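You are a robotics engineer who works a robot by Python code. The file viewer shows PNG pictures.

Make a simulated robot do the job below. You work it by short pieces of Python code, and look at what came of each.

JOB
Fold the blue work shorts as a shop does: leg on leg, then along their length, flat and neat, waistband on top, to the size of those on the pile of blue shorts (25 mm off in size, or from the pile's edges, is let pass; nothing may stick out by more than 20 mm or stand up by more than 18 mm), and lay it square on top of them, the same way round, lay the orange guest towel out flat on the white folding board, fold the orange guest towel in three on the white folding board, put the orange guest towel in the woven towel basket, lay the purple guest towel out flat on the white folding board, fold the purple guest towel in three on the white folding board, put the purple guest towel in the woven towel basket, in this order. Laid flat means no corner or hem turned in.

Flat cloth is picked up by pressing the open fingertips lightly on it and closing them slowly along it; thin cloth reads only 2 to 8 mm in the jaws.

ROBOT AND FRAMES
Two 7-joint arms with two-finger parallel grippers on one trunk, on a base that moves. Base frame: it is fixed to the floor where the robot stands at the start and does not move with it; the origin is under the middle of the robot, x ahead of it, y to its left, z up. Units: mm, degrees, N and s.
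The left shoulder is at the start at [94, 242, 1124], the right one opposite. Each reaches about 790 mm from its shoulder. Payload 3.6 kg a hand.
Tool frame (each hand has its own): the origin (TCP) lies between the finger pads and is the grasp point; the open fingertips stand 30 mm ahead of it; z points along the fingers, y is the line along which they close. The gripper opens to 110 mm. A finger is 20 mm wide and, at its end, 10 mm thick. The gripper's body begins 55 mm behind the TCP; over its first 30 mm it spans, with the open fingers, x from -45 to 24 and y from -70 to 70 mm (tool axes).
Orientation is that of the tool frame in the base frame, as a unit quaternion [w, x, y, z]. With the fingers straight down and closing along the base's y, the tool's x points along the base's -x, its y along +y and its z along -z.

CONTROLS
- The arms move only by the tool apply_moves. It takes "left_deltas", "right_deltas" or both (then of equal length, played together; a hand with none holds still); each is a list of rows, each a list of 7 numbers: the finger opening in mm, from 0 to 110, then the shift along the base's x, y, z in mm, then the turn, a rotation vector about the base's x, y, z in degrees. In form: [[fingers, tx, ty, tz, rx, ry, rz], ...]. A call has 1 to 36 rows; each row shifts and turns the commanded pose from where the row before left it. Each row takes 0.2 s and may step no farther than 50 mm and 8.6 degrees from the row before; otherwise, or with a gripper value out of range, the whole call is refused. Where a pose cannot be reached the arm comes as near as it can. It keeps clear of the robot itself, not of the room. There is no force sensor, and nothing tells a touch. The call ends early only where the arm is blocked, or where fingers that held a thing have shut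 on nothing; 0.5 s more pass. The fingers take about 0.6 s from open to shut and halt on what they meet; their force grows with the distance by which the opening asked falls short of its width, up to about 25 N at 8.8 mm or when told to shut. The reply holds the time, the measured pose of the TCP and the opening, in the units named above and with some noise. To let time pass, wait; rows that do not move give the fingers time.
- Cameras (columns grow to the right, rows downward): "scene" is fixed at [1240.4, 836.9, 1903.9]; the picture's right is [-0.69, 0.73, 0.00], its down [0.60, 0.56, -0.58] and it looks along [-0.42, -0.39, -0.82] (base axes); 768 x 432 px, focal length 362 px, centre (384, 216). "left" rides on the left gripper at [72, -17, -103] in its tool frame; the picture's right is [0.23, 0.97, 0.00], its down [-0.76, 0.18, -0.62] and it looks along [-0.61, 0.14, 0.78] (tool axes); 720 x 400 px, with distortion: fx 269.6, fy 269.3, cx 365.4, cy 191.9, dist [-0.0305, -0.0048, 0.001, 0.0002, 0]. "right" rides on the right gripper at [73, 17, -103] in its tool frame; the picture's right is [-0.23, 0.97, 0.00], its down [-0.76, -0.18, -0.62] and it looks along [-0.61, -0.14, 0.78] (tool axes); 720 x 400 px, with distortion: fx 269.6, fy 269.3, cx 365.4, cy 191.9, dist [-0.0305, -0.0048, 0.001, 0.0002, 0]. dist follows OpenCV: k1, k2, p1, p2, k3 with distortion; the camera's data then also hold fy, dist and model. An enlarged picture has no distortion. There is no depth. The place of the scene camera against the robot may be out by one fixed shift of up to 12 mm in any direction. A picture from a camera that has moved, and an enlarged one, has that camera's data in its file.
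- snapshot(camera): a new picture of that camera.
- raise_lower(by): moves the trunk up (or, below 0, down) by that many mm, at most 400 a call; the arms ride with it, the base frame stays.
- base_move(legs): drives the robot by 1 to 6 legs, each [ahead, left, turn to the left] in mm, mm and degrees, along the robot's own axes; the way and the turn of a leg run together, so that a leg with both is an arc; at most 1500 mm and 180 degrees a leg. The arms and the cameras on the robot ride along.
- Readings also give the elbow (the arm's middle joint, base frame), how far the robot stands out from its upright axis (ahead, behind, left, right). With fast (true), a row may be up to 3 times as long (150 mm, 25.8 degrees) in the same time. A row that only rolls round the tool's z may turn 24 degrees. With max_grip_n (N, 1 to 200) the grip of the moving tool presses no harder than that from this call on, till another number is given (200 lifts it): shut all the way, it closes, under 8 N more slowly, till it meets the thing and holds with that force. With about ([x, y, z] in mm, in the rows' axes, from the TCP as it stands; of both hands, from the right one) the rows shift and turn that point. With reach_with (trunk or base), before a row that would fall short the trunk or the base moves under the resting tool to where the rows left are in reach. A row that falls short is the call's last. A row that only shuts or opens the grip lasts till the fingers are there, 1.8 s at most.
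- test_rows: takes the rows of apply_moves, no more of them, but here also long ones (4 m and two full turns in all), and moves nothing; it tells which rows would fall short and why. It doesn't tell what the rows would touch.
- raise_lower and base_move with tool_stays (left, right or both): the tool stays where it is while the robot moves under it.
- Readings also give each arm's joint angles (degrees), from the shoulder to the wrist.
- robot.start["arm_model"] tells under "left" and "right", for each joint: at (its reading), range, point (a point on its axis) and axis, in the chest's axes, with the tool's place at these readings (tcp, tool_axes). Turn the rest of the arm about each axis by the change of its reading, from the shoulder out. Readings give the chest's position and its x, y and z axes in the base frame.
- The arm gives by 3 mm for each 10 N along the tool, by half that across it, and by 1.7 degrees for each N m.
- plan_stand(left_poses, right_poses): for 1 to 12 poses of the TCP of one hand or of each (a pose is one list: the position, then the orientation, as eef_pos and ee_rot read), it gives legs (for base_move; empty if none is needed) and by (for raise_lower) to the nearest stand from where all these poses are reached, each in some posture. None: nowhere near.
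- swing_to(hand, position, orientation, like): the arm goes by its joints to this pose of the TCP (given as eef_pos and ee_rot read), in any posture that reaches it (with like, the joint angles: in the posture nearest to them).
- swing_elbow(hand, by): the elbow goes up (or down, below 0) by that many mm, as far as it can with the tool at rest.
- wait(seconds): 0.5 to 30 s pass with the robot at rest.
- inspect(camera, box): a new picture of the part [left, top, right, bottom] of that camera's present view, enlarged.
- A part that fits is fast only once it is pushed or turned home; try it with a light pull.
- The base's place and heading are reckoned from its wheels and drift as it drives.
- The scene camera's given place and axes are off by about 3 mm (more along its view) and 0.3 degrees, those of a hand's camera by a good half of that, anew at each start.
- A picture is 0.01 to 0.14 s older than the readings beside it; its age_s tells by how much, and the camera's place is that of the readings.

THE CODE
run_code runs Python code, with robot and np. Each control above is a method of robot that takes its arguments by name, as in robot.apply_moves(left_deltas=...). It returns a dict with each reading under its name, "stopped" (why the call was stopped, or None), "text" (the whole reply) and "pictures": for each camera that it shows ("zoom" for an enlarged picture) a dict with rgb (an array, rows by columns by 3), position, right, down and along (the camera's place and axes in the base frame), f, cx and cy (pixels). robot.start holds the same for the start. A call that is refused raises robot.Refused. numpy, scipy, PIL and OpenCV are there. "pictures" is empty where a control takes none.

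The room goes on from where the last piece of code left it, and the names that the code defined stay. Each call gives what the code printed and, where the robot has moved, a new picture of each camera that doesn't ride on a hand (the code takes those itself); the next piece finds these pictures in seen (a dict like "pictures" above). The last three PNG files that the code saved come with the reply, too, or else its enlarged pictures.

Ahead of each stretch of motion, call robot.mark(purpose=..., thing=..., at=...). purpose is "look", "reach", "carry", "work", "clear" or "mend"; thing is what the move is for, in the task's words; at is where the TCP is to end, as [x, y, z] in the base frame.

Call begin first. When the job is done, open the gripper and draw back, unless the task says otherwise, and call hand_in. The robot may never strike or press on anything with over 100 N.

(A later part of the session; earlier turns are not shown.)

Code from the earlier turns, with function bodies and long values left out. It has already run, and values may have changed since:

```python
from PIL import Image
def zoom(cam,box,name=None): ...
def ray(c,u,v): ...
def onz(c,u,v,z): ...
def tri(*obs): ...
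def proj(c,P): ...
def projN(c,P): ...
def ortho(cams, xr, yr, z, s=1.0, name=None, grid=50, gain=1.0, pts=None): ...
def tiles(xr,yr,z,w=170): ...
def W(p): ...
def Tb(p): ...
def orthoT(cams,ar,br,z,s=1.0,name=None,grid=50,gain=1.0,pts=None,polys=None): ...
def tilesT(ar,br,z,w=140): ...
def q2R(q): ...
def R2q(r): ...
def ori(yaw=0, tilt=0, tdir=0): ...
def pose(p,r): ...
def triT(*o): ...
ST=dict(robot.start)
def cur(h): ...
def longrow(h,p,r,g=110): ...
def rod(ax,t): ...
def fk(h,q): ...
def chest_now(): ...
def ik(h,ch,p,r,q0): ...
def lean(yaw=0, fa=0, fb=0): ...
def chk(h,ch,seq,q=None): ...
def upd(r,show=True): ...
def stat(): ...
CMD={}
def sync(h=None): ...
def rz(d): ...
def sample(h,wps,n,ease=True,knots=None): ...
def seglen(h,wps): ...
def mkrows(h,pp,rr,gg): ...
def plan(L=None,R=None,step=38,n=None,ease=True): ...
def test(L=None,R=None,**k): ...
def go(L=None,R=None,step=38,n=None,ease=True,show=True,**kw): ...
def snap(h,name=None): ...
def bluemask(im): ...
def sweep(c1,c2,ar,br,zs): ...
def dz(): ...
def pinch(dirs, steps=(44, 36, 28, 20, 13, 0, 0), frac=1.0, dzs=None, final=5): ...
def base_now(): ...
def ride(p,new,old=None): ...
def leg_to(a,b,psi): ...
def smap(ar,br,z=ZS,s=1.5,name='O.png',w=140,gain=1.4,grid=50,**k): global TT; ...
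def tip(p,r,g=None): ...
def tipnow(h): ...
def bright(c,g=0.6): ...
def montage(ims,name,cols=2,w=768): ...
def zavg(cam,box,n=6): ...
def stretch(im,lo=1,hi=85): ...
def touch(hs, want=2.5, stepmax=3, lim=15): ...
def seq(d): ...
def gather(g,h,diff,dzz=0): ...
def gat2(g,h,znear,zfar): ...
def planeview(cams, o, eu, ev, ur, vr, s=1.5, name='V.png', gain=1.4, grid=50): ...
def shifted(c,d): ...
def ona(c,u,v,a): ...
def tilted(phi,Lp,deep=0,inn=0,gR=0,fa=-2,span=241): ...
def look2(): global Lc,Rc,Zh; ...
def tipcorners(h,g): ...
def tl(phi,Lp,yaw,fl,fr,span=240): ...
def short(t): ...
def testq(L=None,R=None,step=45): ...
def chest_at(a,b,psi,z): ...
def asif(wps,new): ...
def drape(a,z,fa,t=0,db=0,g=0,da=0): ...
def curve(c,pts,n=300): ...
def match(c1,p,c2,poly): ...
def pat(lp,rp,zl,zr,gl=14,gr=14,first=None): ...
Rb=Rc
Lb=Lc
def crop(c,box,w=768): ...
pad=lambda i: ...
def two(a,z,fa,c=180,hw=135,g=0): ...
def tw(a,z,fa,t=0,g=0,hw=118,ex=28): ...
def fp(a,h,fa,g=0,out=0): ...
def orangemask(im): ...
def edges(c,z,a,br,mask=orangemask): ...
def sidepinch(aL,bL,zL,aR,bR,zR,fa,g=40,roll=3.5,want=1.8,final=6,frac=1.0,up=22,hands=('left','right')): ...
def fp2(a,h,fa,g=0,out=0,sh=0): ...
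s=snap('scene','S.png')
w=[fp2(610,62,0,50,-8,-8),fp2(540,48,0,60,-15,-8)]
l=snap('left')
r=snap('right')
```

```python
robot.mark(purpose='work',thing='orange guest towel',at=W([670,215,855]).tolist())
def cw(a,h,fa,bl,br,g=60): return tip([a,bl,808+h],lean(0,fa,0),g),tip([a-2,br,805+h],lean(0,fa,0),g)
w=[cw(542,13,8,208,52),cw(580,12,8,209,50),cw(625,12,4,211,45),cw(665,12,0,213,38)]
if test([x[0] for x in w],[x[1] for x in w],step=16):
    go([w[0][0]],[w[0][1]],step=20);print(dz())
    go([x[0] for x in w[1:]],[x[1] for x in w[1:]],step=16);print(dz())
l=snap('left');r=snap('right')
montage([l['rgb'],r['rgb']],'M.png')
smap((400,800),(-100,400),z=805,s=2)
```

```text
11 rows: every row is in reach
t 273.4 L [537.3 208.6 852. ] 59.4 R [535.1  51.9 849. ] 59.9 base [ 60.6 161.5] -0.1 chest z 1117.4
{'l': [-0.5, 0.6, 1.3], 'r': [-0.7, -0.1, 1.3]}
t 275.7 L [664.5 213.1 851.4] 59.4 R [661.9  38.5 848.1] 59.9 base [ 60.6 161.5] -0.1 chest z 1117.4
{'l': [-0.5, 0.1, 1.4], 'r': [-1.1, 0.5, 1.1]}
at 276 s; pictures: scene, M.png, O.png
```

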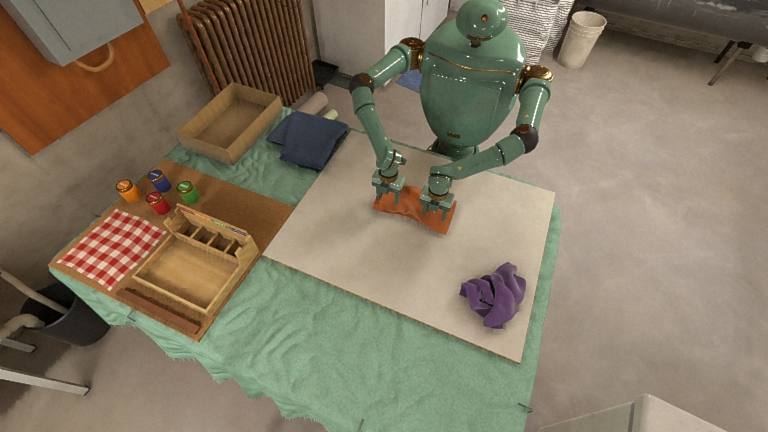

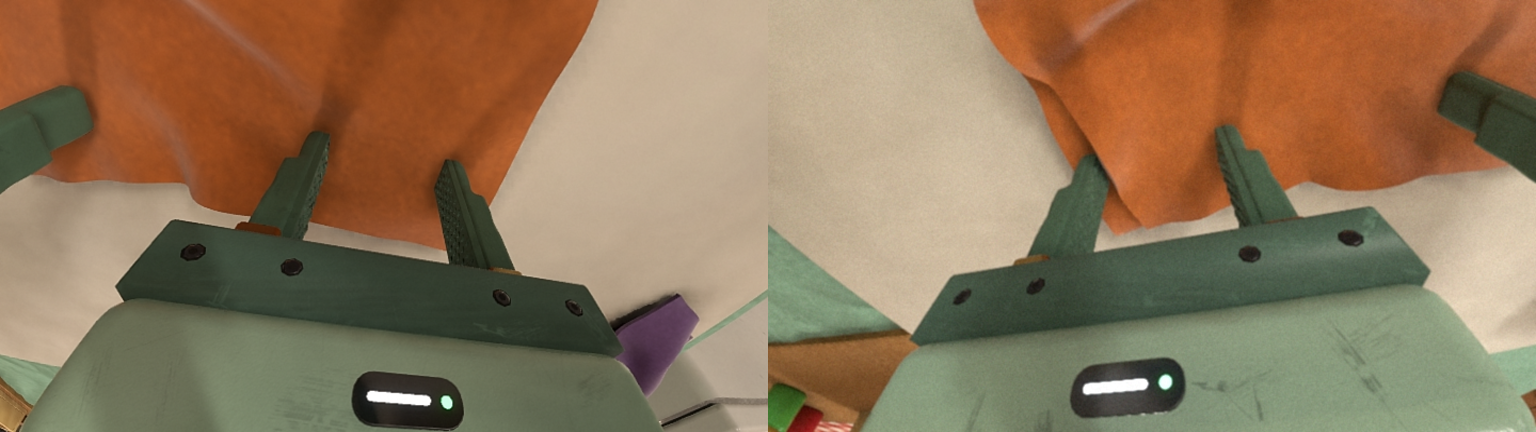

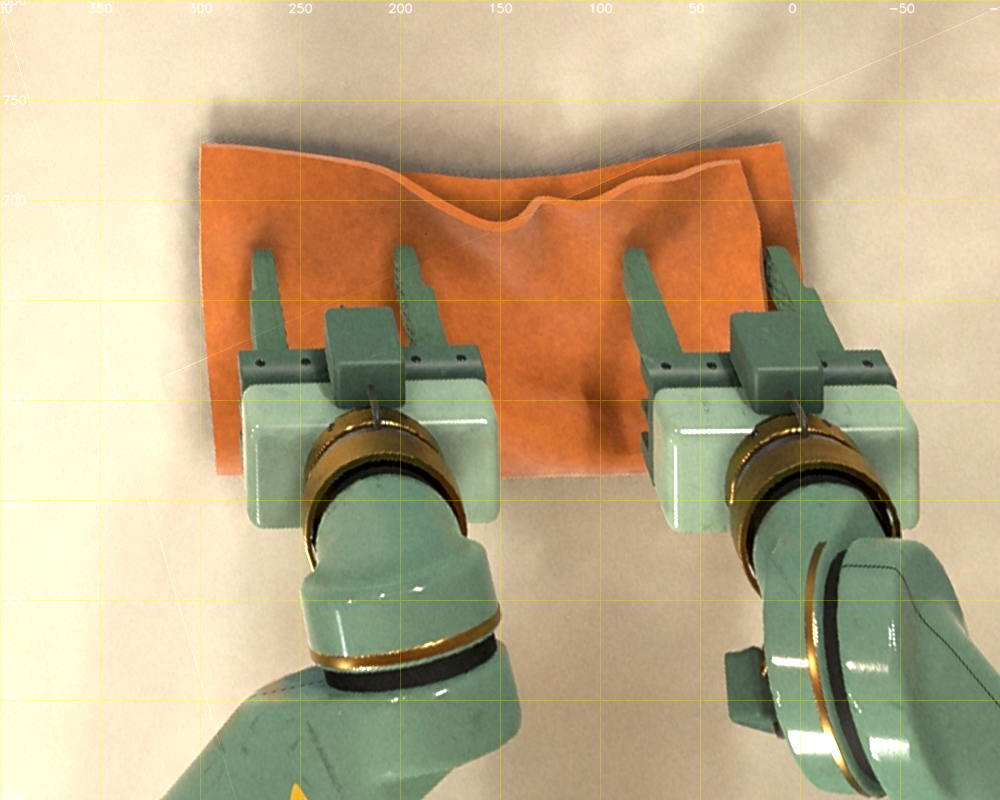

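```python
z=zoom('scene',(360,170,480,245),'Z.png')
orthoT([l],(520,780),(-60,360),815,2,'OL.png',grid=50,gain=1.3)
orthoT([r],(520,780),(-60,360),812,2,'OR.png',grid=50,gain=1.3)
```

```text
at 276 s; pictures: Z.png, OL.png, OR.png
```

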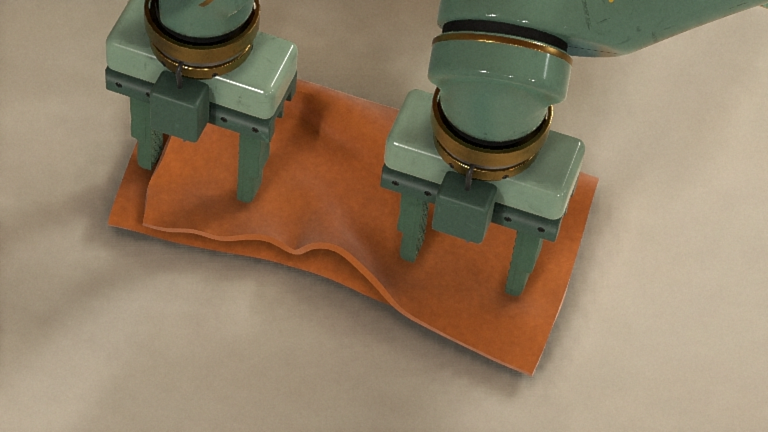

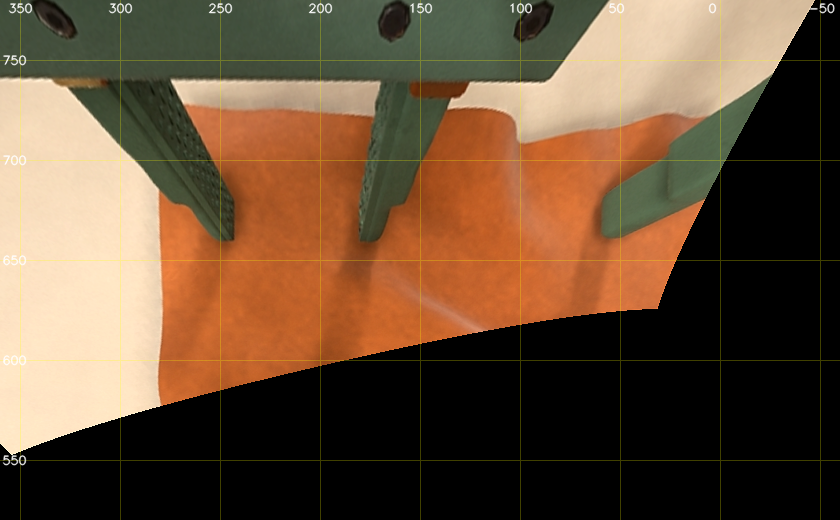

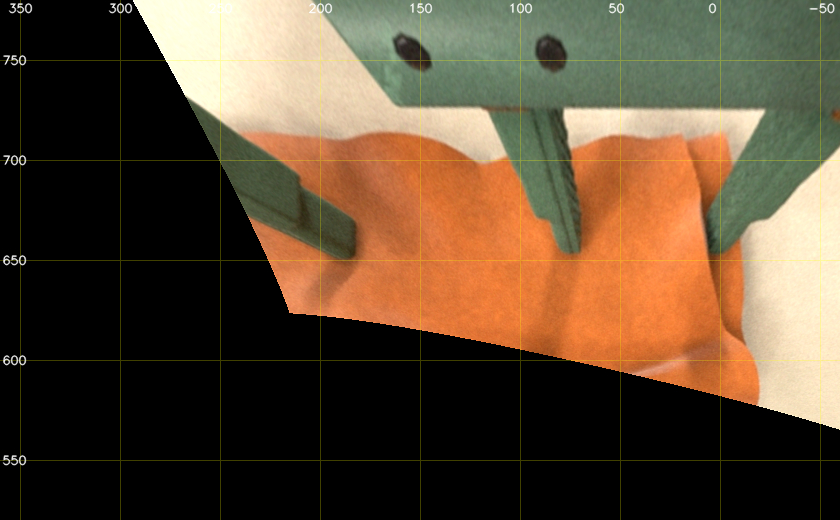

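```python
robot.mark(purpose='work',thing='orange guest towel',at=W([663,10,850]).tolist())
pl=CMD['left'][0].copy();pr=CMD['right'][0].copy()
go([(pl+[0,0,-1],),(pl+[0,0,-1],)],[(pr+[0,-2,0.3],),(pr+[0,-28,0.6],)],n=5);print(dz())
l=snap('left');r=snap('right')
montage([l['rgb'],r['rgb']],'M.png')
z=zoom('scene',(360,170,480,245),'Z.png')
smap((450,800),(-100,400),z=805,s=2)
```

```text
t 277.1 L [664.7 212.9 850.1] 59.4 R [662.9  10.2 848.7] 59.9 base [ 60.6 161.5] -0.1 chest z 1117.4
{'l': [-0.3, -0.1, 1.1], 'r': [-0.1, 0.2, 1.1]}
at 277 s; pictures: scene, M.png, Z.png, O.png
```

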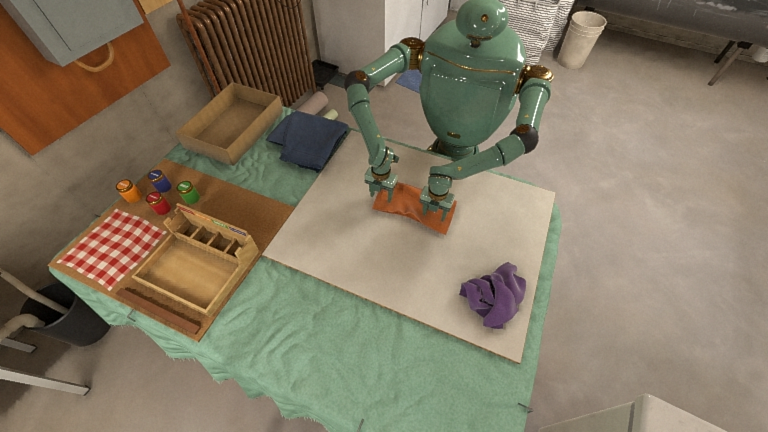

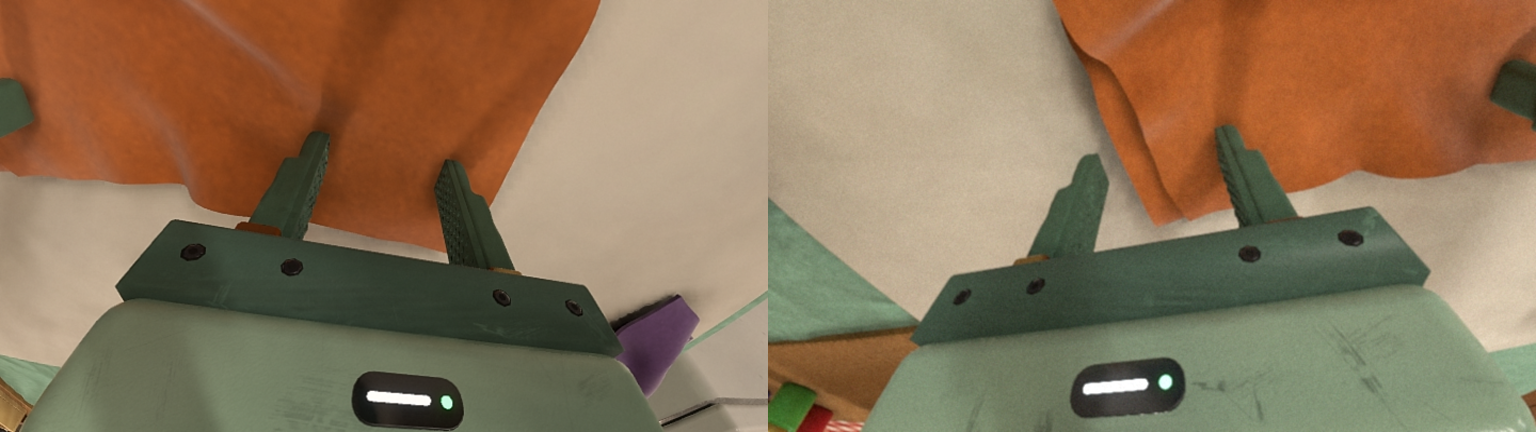

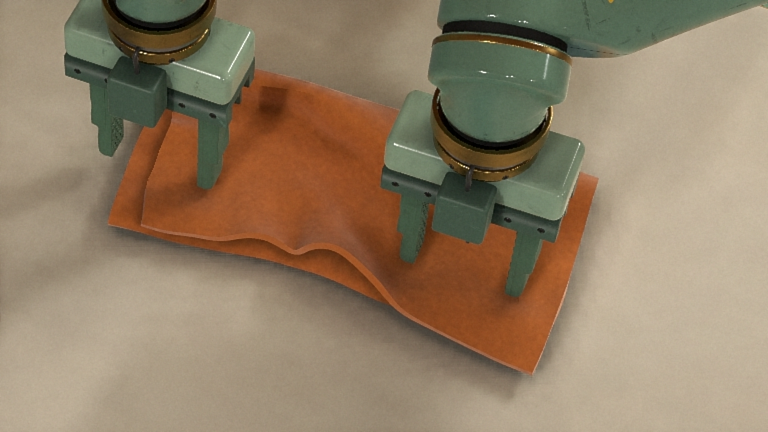

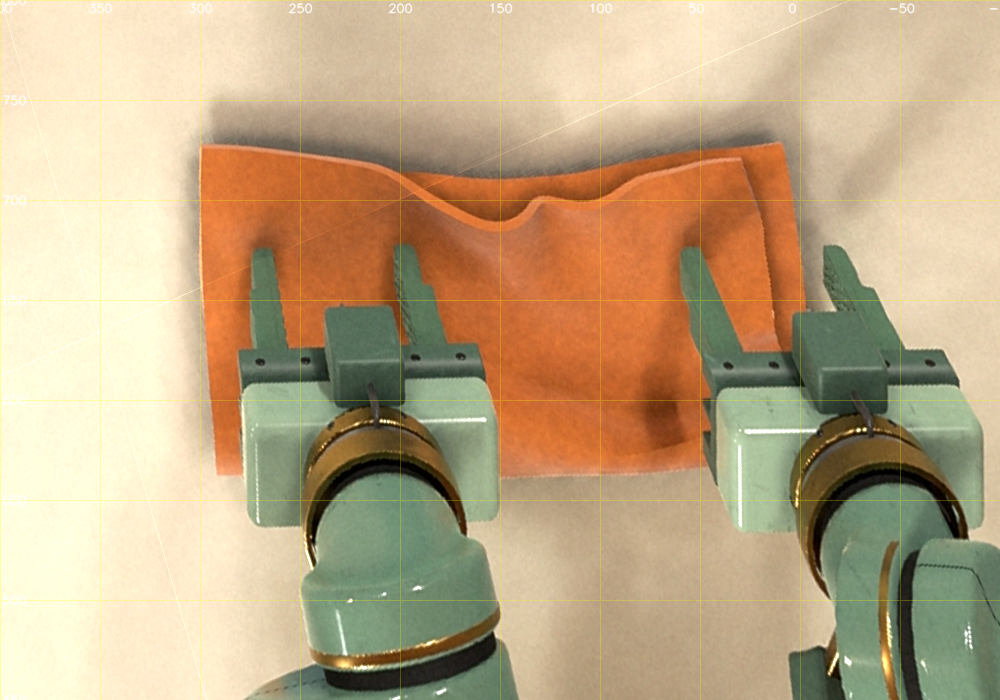

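```python
def touch2(hs,want=1.5,stepmax=3,lim=15,base=None):
    base=base or {h:0 for h in hs}
    z0={h:CMD[h][0][2] for h in hs}
    for i in range(9):
        mv={}
        for h in hs:
            w_=want[h] if isinstance(want,dict) else want
            lag=Tb(ST[h+'_eef_pos'])[2]-CMD[h][0][2]-base[h]
            d=-stepmax if lag<0.6 else (lag-w_ if abs(lag-w_)>0.7 else 0)
            if d and CMD[h][0][2]+d>z0[h]-lim: mv[h]=[(CMD[h][0]+[0,0,d],)]
        if not mv: break
        go(mv.get('left'),mv.get('right'),n=1,show=False);print(dz())
    stat()
robot.mark(purpose='work',thing='orange guest towel',at=W([680,0,845]).tolist())
pl=CMD['left'][0].copy();pr=CMD['right'][0].copy()
L=[(pl+[8,0,8],),(pl+[20,0,8],),(pl+[22,0,0],)]
R=[(pr+[8,4,8],),(pr+[26,12,8],),(pr+[28,13,-1],)]
if test(L,R,n=4):
    go(L,R,n=4);print(dz())
    b0={h:dz()[h[0]][2] for h in CMD}
    touch2(['left','right'],want={'left':2.0,'right':1.2},stepmax=2.5,lim=14,base={h:min(b0[h],1.2) for h in b0})
```

```text
4 rows: every row is in reach
t 278.4 L [686.4 213.2 850.9] 59.6 R [690.6  22.8 847.8] 59.9 base [ 60.6 161.5] -0.1 chest z 1117.4
{'l': [-0.6, 0.2, 1.9], 'r': [-0.4, -0.2, 1.2]}
{'l': [-0.4, 0.2, 2.1], 'r': [-0.1, -0.3, 0.9]}
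{'l': [-0.5, 0.3, 2.8], 'r': [-0.6, -0.7, 1.3]}
{'l': [-0.6, 0.3, 2.7], 'r': [-0.4, -0.5, 1.7]}
{'l': [-0.6, 0.2, 2.9], 'r': [-0.4, -0.3, 2.8]}
t 280.3 L [686.4 213.2 849.5] 59.6 R [690.6  22.7 839.4] 59.9 base [ 60.6 161.5] -0.1 chest z 1117.5
at 280 s; pictures: scene
```

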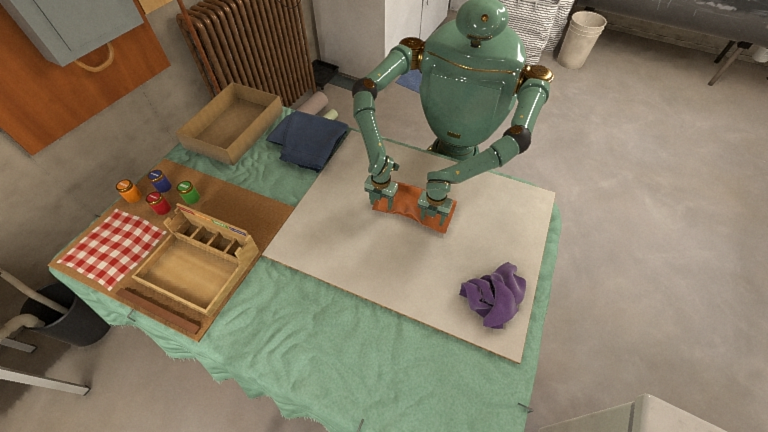

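```python
pr=CMD['right'][0].copy()
go(None,[(pr+[-10,-24,0.6],)],n=4);print(dz())
l=snap('left');r=snap('right')
montage([l['rgb'],r['rgb']],'M.png')
z=zoom('scene',(360,170,480,245),'Z.png')
smap((450,800),(-100,400),z=805,s=2)
```

```text
t 281.6 L [686.6 213.1 849.3] 59.9 R [680.6   1.2 839.7] 60.5 base [ 60.6 161.5] -0.1 chest z 1117.4
{'l': [-0.4, 0.1, 2.7], 'r': [-0.4, 2.2, 2.5]}
at 282 s; pictures: scene, M.png, Z.png, O.png
```

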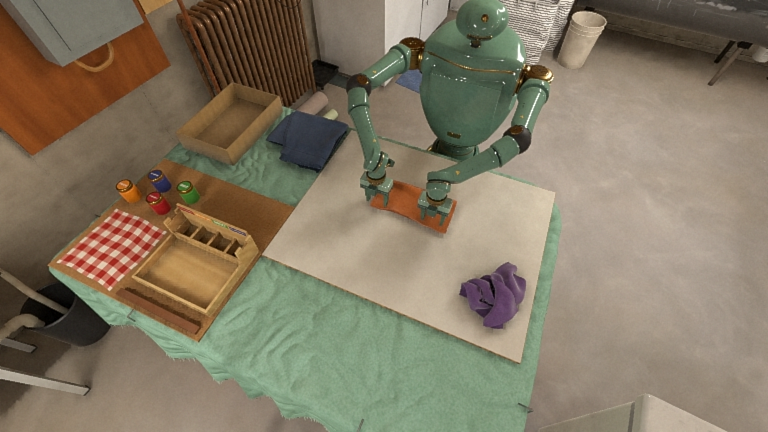

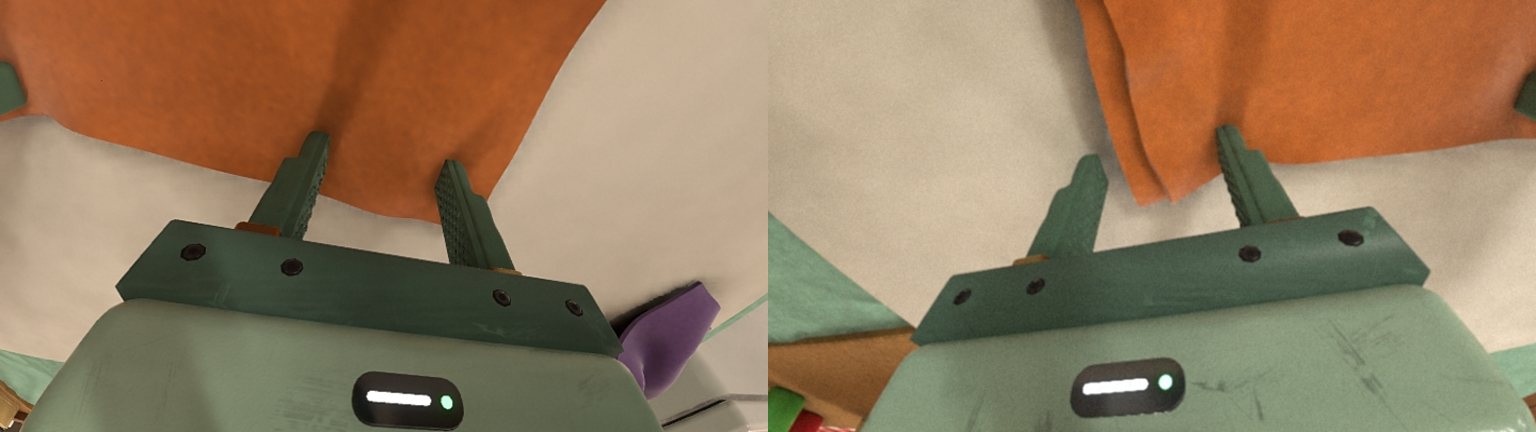

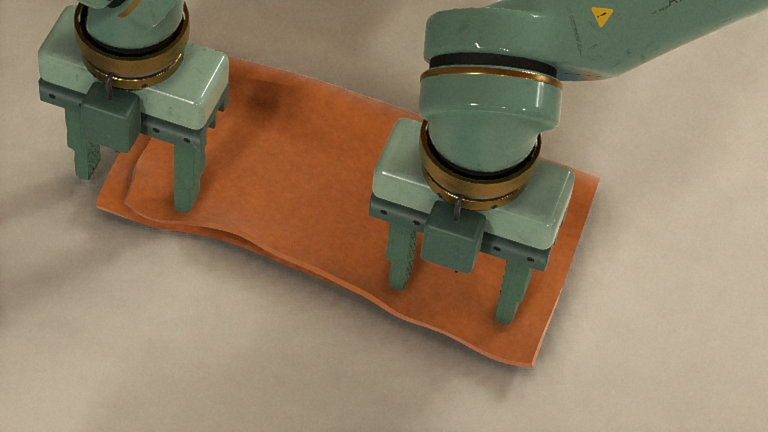

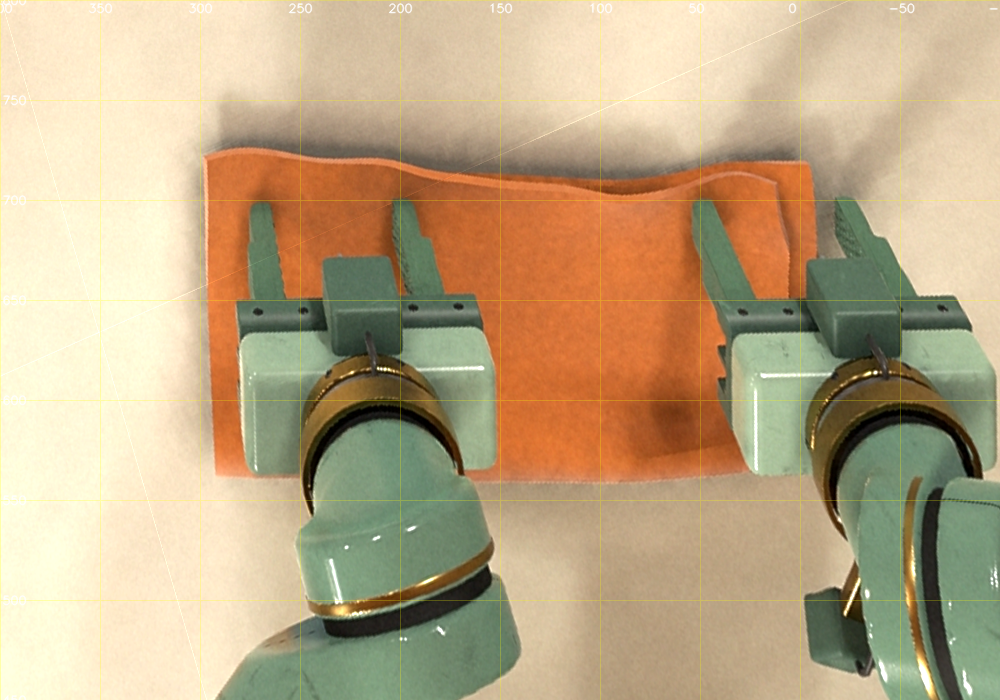

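```python
robot.mark(purpose='clear',thing='orange guest towel',at=W([639,242,925]).tolist())
pl=CMD['left'][0].copy();pr=CMD['right'][0].copy()
L=[(pl+[0,0,18],),tip([660,230,875],lean(0,0,-3),66),tip([639,242,895],lean(0,0,-6),70)]
R=[(pr+[0,2,20],),tip([655,6,870],lean(0,0,3),66),tip([633,10,890],lean(0,0,6),70)]
if test(L,R,step=25): go(L,R,step=25);print(dz())
upd(robot.wait(seconds=2))
l=snap('left');r=snap('right')
montage([l['rgb'],r['rgb']],'M.png')
z=zoom('scene',(360,170,480,245),'Z.png')
smap((450,800),(-100,400),z=805,s=2)
```

```text
5 rows: every row is in reach
t 283.4 L [638.8 245.8 926.3] 70.6 R [632.7   6.9 920.9] 70.0 base [ 60.6 161.5] -0.1 chest z 1117.2
{'l': [-0.2, 0.6, 1.5], 'r': [-0.3, 0.1, 1.1]}
t 285.4 L [639.  245.6 926. ] 70.6 R [632.8   6.7 920.5] 70.0 base [ 60.6 161.5] -0.1 chest z 1117.2
at 285 s; pictures: scene, M.png, Z.png, O.png
```

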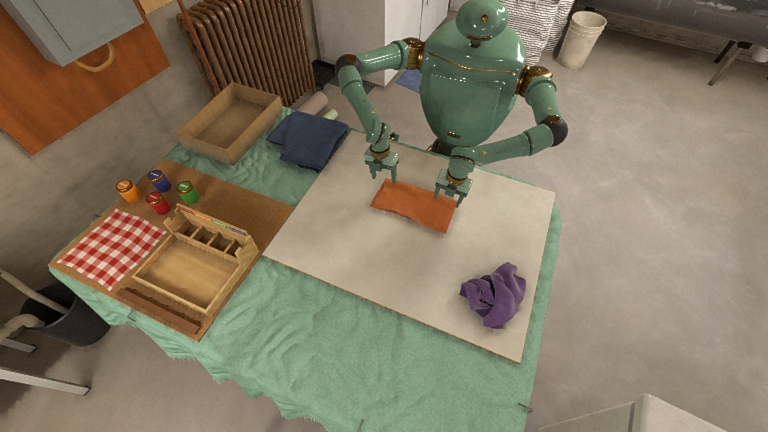

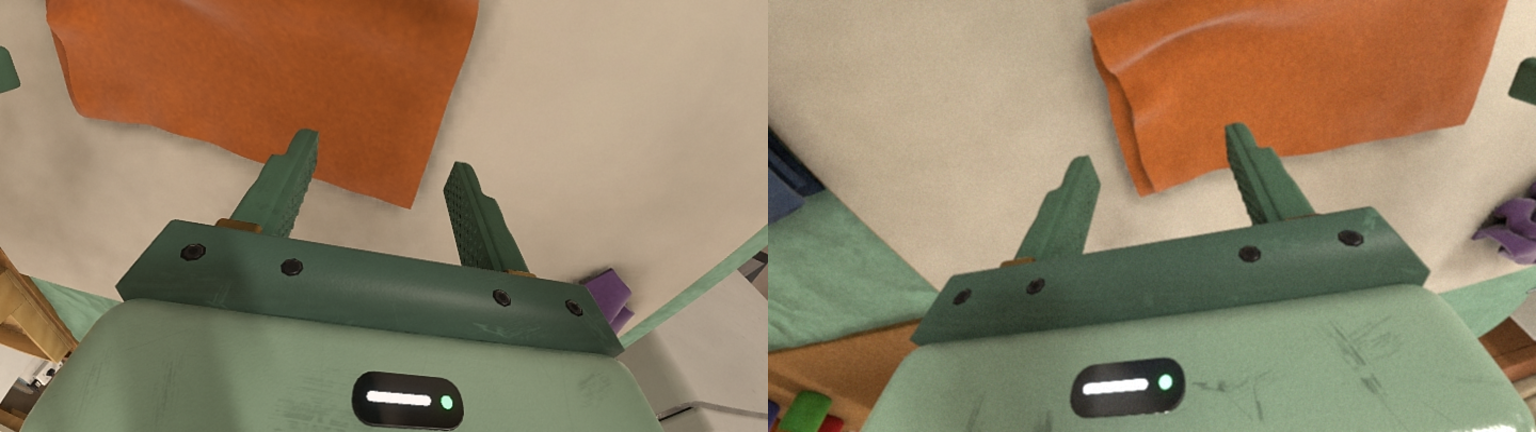

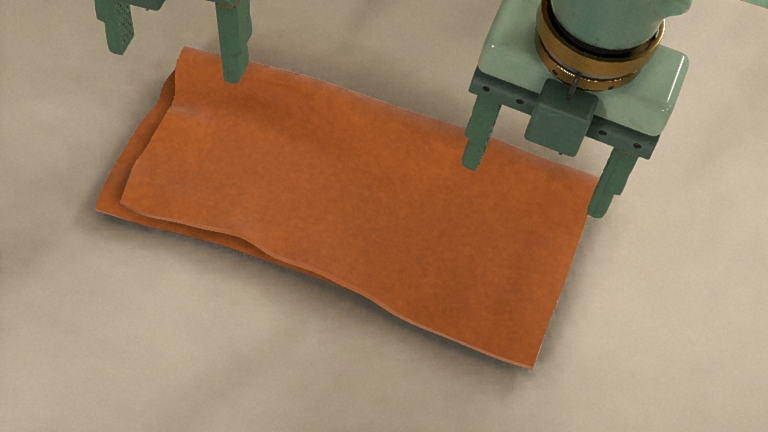

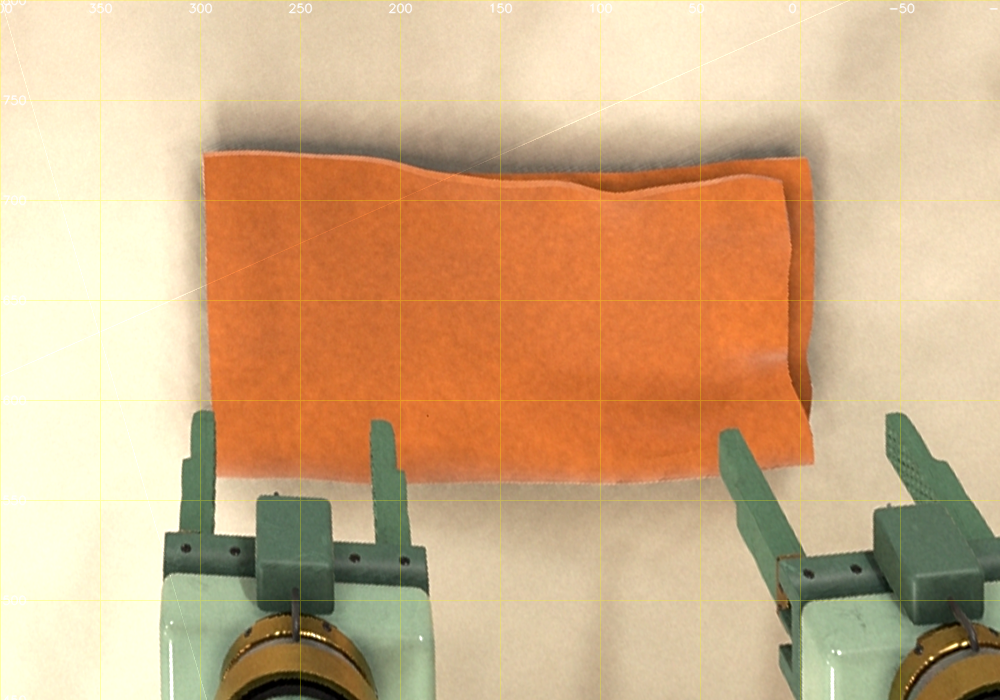

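```python
orthoT([l],(520,780),(150,350),816,3,'OL.png',grid=20,gain=1.3)
orthoT([r],(520,780),(-90,110),808,3,'OR.png',grid=20,gain=1.3)
a_=np.array(Image.open('OL.png'));b_=np.array(Image.open('OR.png'));Image.fromarray(np.hstack([a_,b_])).save('M.png')
z=zoom('scene',(165,75,325,175),'Z.png')
smap((300,850),(-950,-500),z=890,s=1.6)
```

```text
at 285 s; pictures: M.png, Z.png, O.png
```

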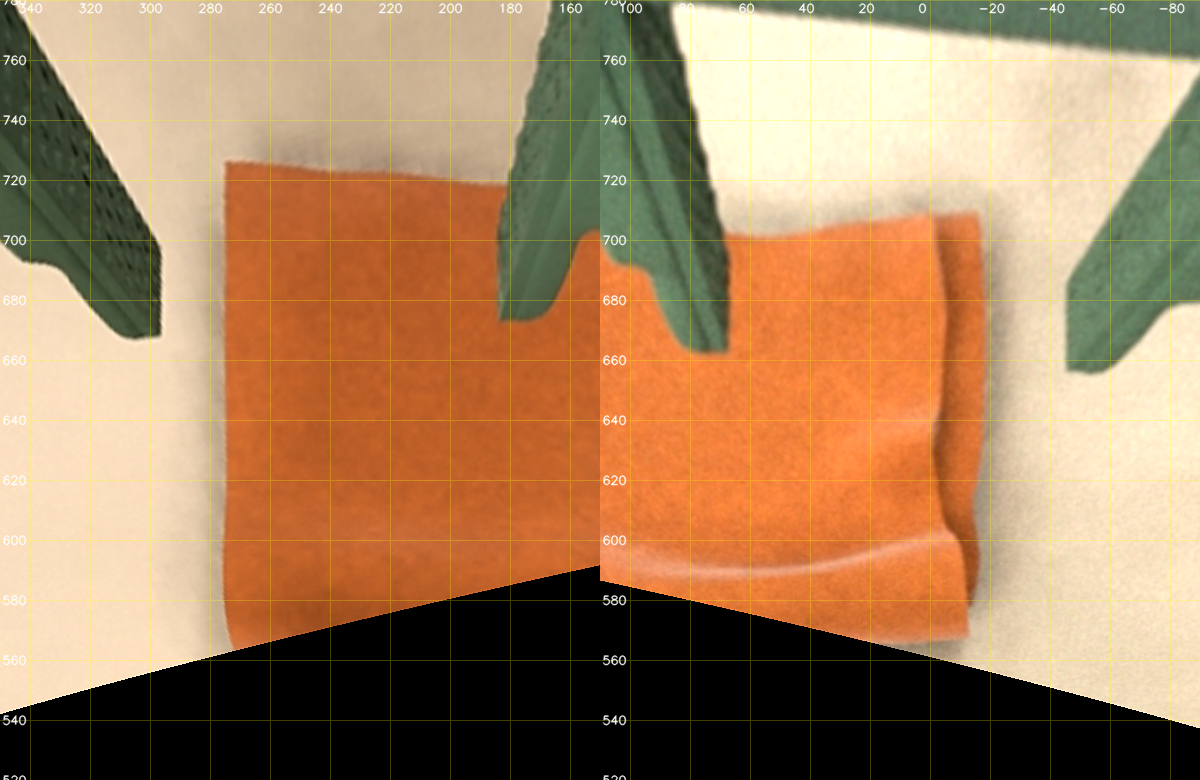

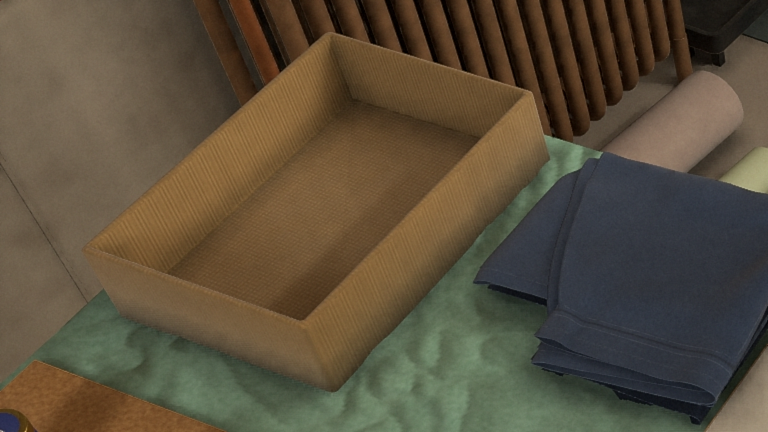

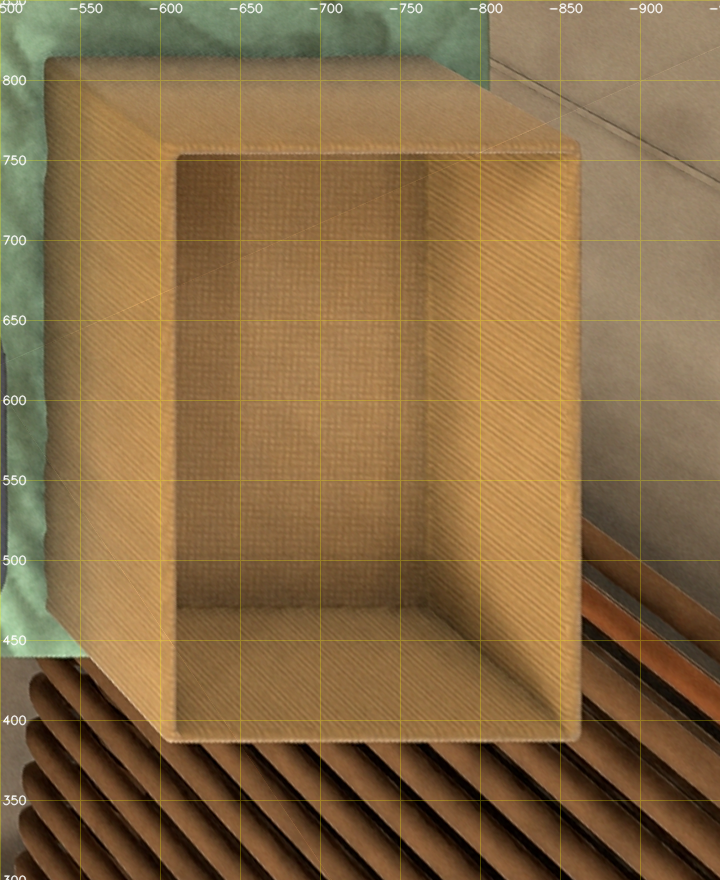

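```python
print(Tb(s['position']),Tb(Rb['position']),Tb(Lb['position']))
montage([Rb['rgb'],Lb['rgb']],'M.png')
orthoT([Rb],(300,850),(-950,-500),875,1.6,'OR.png',grid=50,gain=1.3)
smap((300,850),(-950,-500),z=865,s=1.6)
```

```text
[1447.9  377.3 1903.9] [ 386.5 -453.6 1123.3] [ 379.7 -155.  1117.2]
at 285 s; pictures: M.png, OR.png, O.png
```

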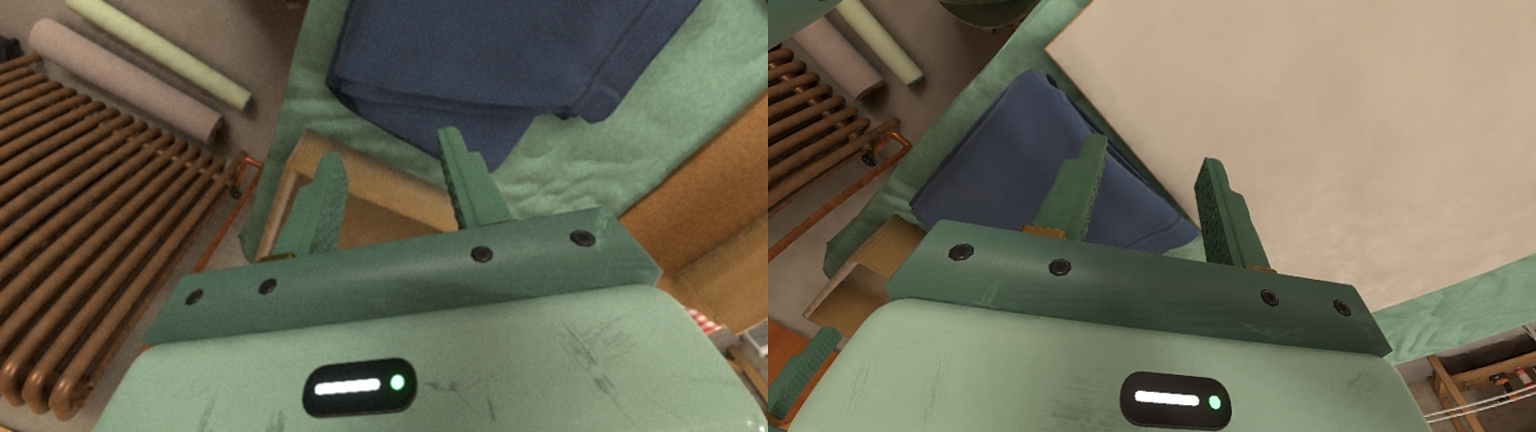

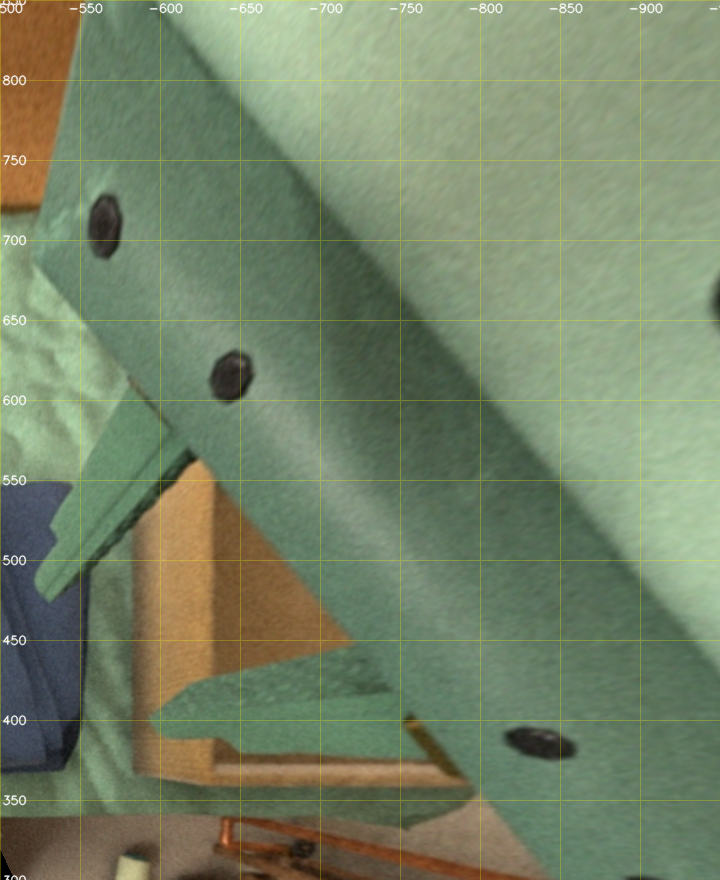

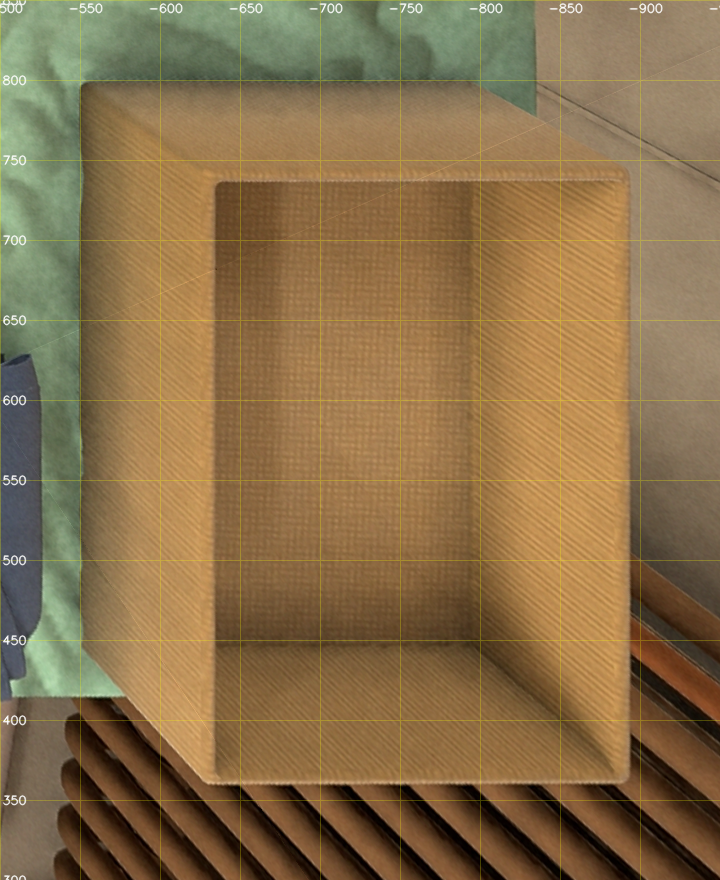

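```python
def endpose(h,pin,roll,g,gcmd=None):
    # pin: inner pad's tip; the hand rolled so that the outer finger is lower
    sg=1 if h=='left' else -1
    out=np.array([0,sg*np.cos(np.radians(roll)),-np.sin(np.radians(roll))])
    return tip(np.array(pin,float)+out*g/2,lean(0,0,-sg*roll),g if gcmd is None else gcmd)
PIN={'left':np.array([643,275+3.5-61.5,819.]),'right':np.array([636,-18-3.5+61.6,810.])}
DH={'left':9.5,'right':8.3}
def rl(h,g): return np.degrees(np.arcsin(DH[h]/(max(g,40)+10)))
robot.mark(purpose='reach',thing='orange guest towel',at=W([643,250,846]).tolist())
LR=[[endpose(h,PIN[h]+[0,0,25],rl(h,62),62),endpose(h,PIN[h]+[0,0,1],rl(h,62),62)] for h in('left','right')]
if test(*LR,step=22):
    go(*LR,step=22);print(dz())
    touch2(['left','right'],want=1.8,stepmax=2,lim=9,base={'left':1.2,'right':1.0})
l=snap('left');r=snap('right')
montage([l['rgb'],r['rgb']],'M.png')
z=zoom('scene',(360,170,480,245),'Z.png')
```

```text
4 rows: every row is in reach
t 286.7 L [642.6 252.4 846.9] 61.6 R [636.    6.1 838.1] 61.0 base [ 60.6 161.5] -0.1 chest z 1117.3
{'l': [-0.4, 0.7, 1.3], 'r': [0.0, 0.2, 0.9]}
{'l': [-0.0, 0.6, 1.7], 'r': [-0.1, 0.1, 2.0]}
{'l': [0.2, 0.5, 2.2], 'r': [-0.3, 0.0, 2.4]}
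{'l': [-0.1, 0.4, 2.5], 'r': [-0.2, -0.0, 2.3]}
t 288.2 L [642.9 252.1 843.3] 61.6 R [635.8   5.8 836.7] 61.0 base [ 60.6 161.5] -0.1 chest z 1117.3
at 288 s; pictures: scene, M.png, Z.png
```

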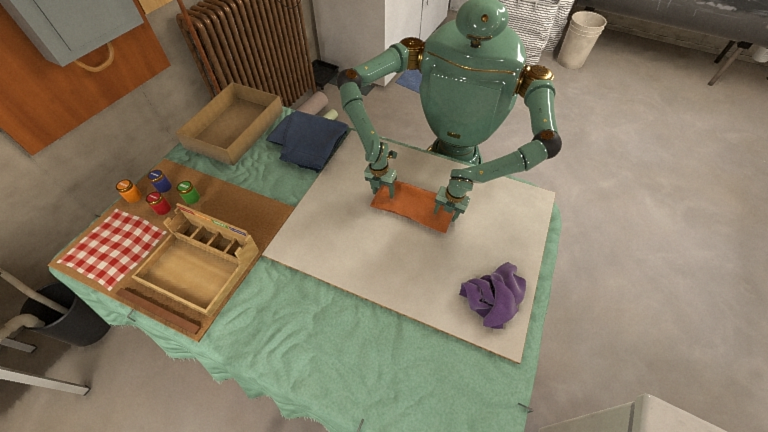

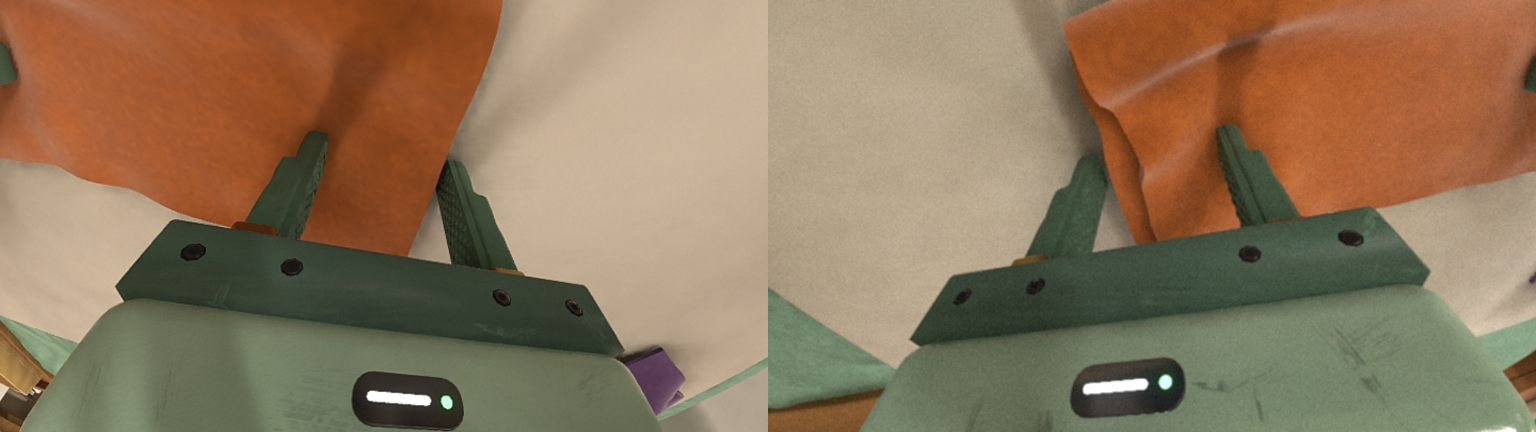

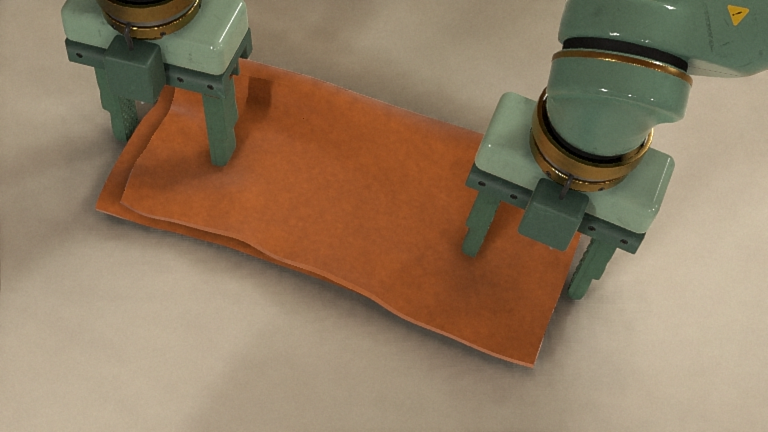

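```python
robot.mark(purpose='reach',thing='orange guest towel',at=W([643,226,846]).tolist())
off={h:CMD[h][0][2]-endpose(h,PIN[h],rl(h,62),62)[0][2]-1.0 for h in CMD};print(off)
gs=[62,56,50,44,38,32]
seq({h:[endpose(h,PIN[h]+[0,0,off[h]],rl(h,g),g) for g in gs] for h in CMD});print(dz())
l=snap('left');r=snap('right')
montage([l['rgb'],r['rgb']],'M.png')
z=zoom('scene',(360,170,480,245),'Z.png')
```

```text
{'left': np.float64(-4.847435604764314), 'right': np.float64(-2.8263877237135375)}
t 289.7 L [643.1 239.8 843.4] 31.6 R [635.7  18.3 837.2] 31.1 base [ 60.6 161.5] -0.1 chest z 1117.2
{'l': [0.1, 1.4, 2.8], 'r': [-0.3, -1.0, 3.1]}
at 290 s; pictures: scene, M.png, Z.png
```

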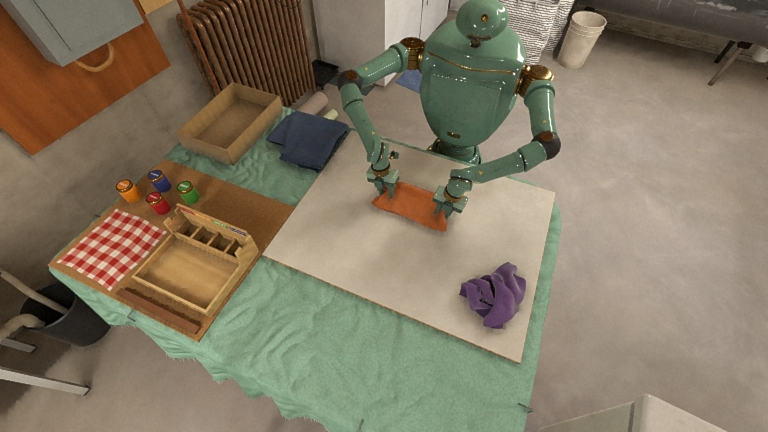

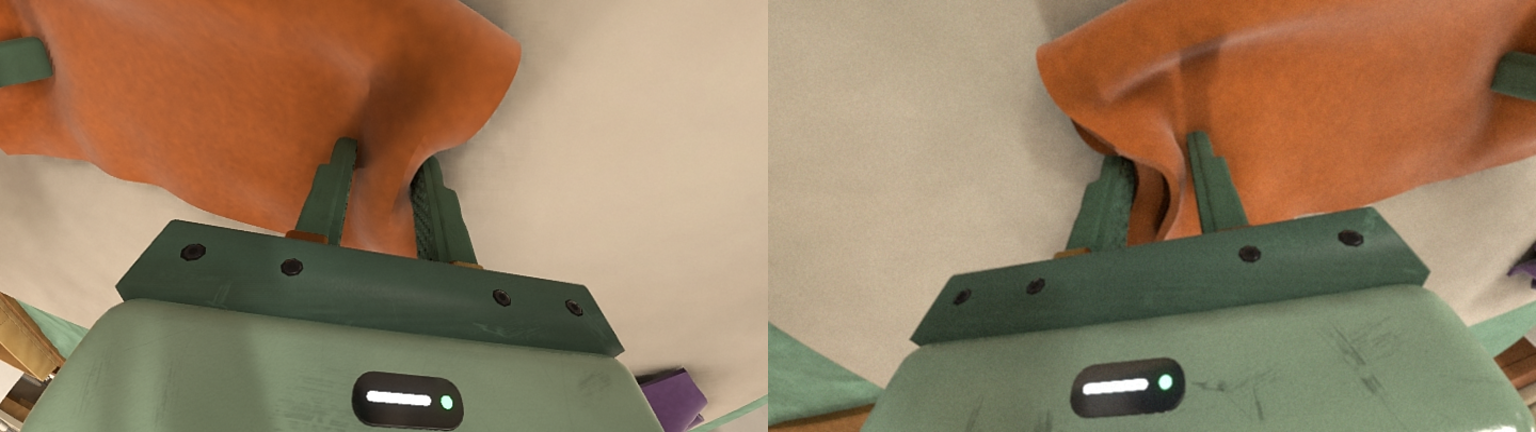

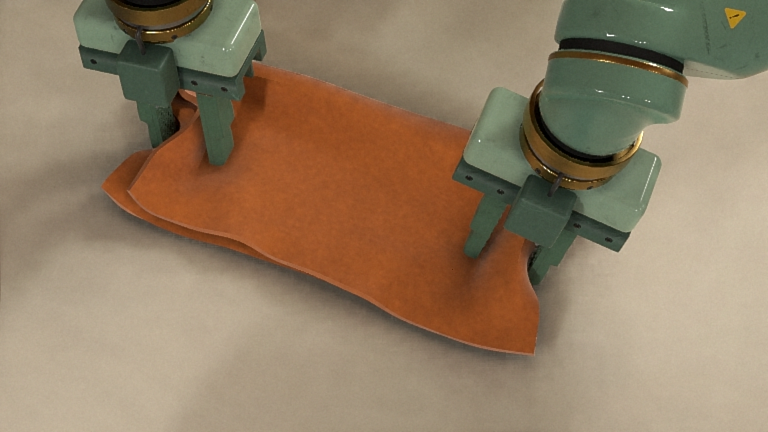

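```python
seq({h:[endpose(h,PIN[h]+[0,0,off[h]+o_],rl(h,g),g,gc) for g,gc,o_ in [(26,26,0),(20,20,0.3),(17,13,0.8),(16,0,1.2),(16,0,1.5)]] for h in CMD});print(dz())
print(ST['left_gripper'] if 'left_gripper' in ST else {k:v for k,v in ST.items() if 'grip' in k or 'open' in k})
l=snap('left');r=snap('right')
montage([l['rgb'],r['rgb']],'M.png')
```

```text
t 291.5 L [643.2 231.3 846.1] 11.8 R [635.9  26.6 840.6] 9.8 base [ 60.6 161.5] -0.1 chest z 1117.3
{'l': [0.2, 0.7, 2.5], 'r': [-0.1, -0.7, 3.7]}
{'left_gripper_width': 11.8, 'right_gripper_width': 9.8}
at 292 s; pictures: scene, M.png
```

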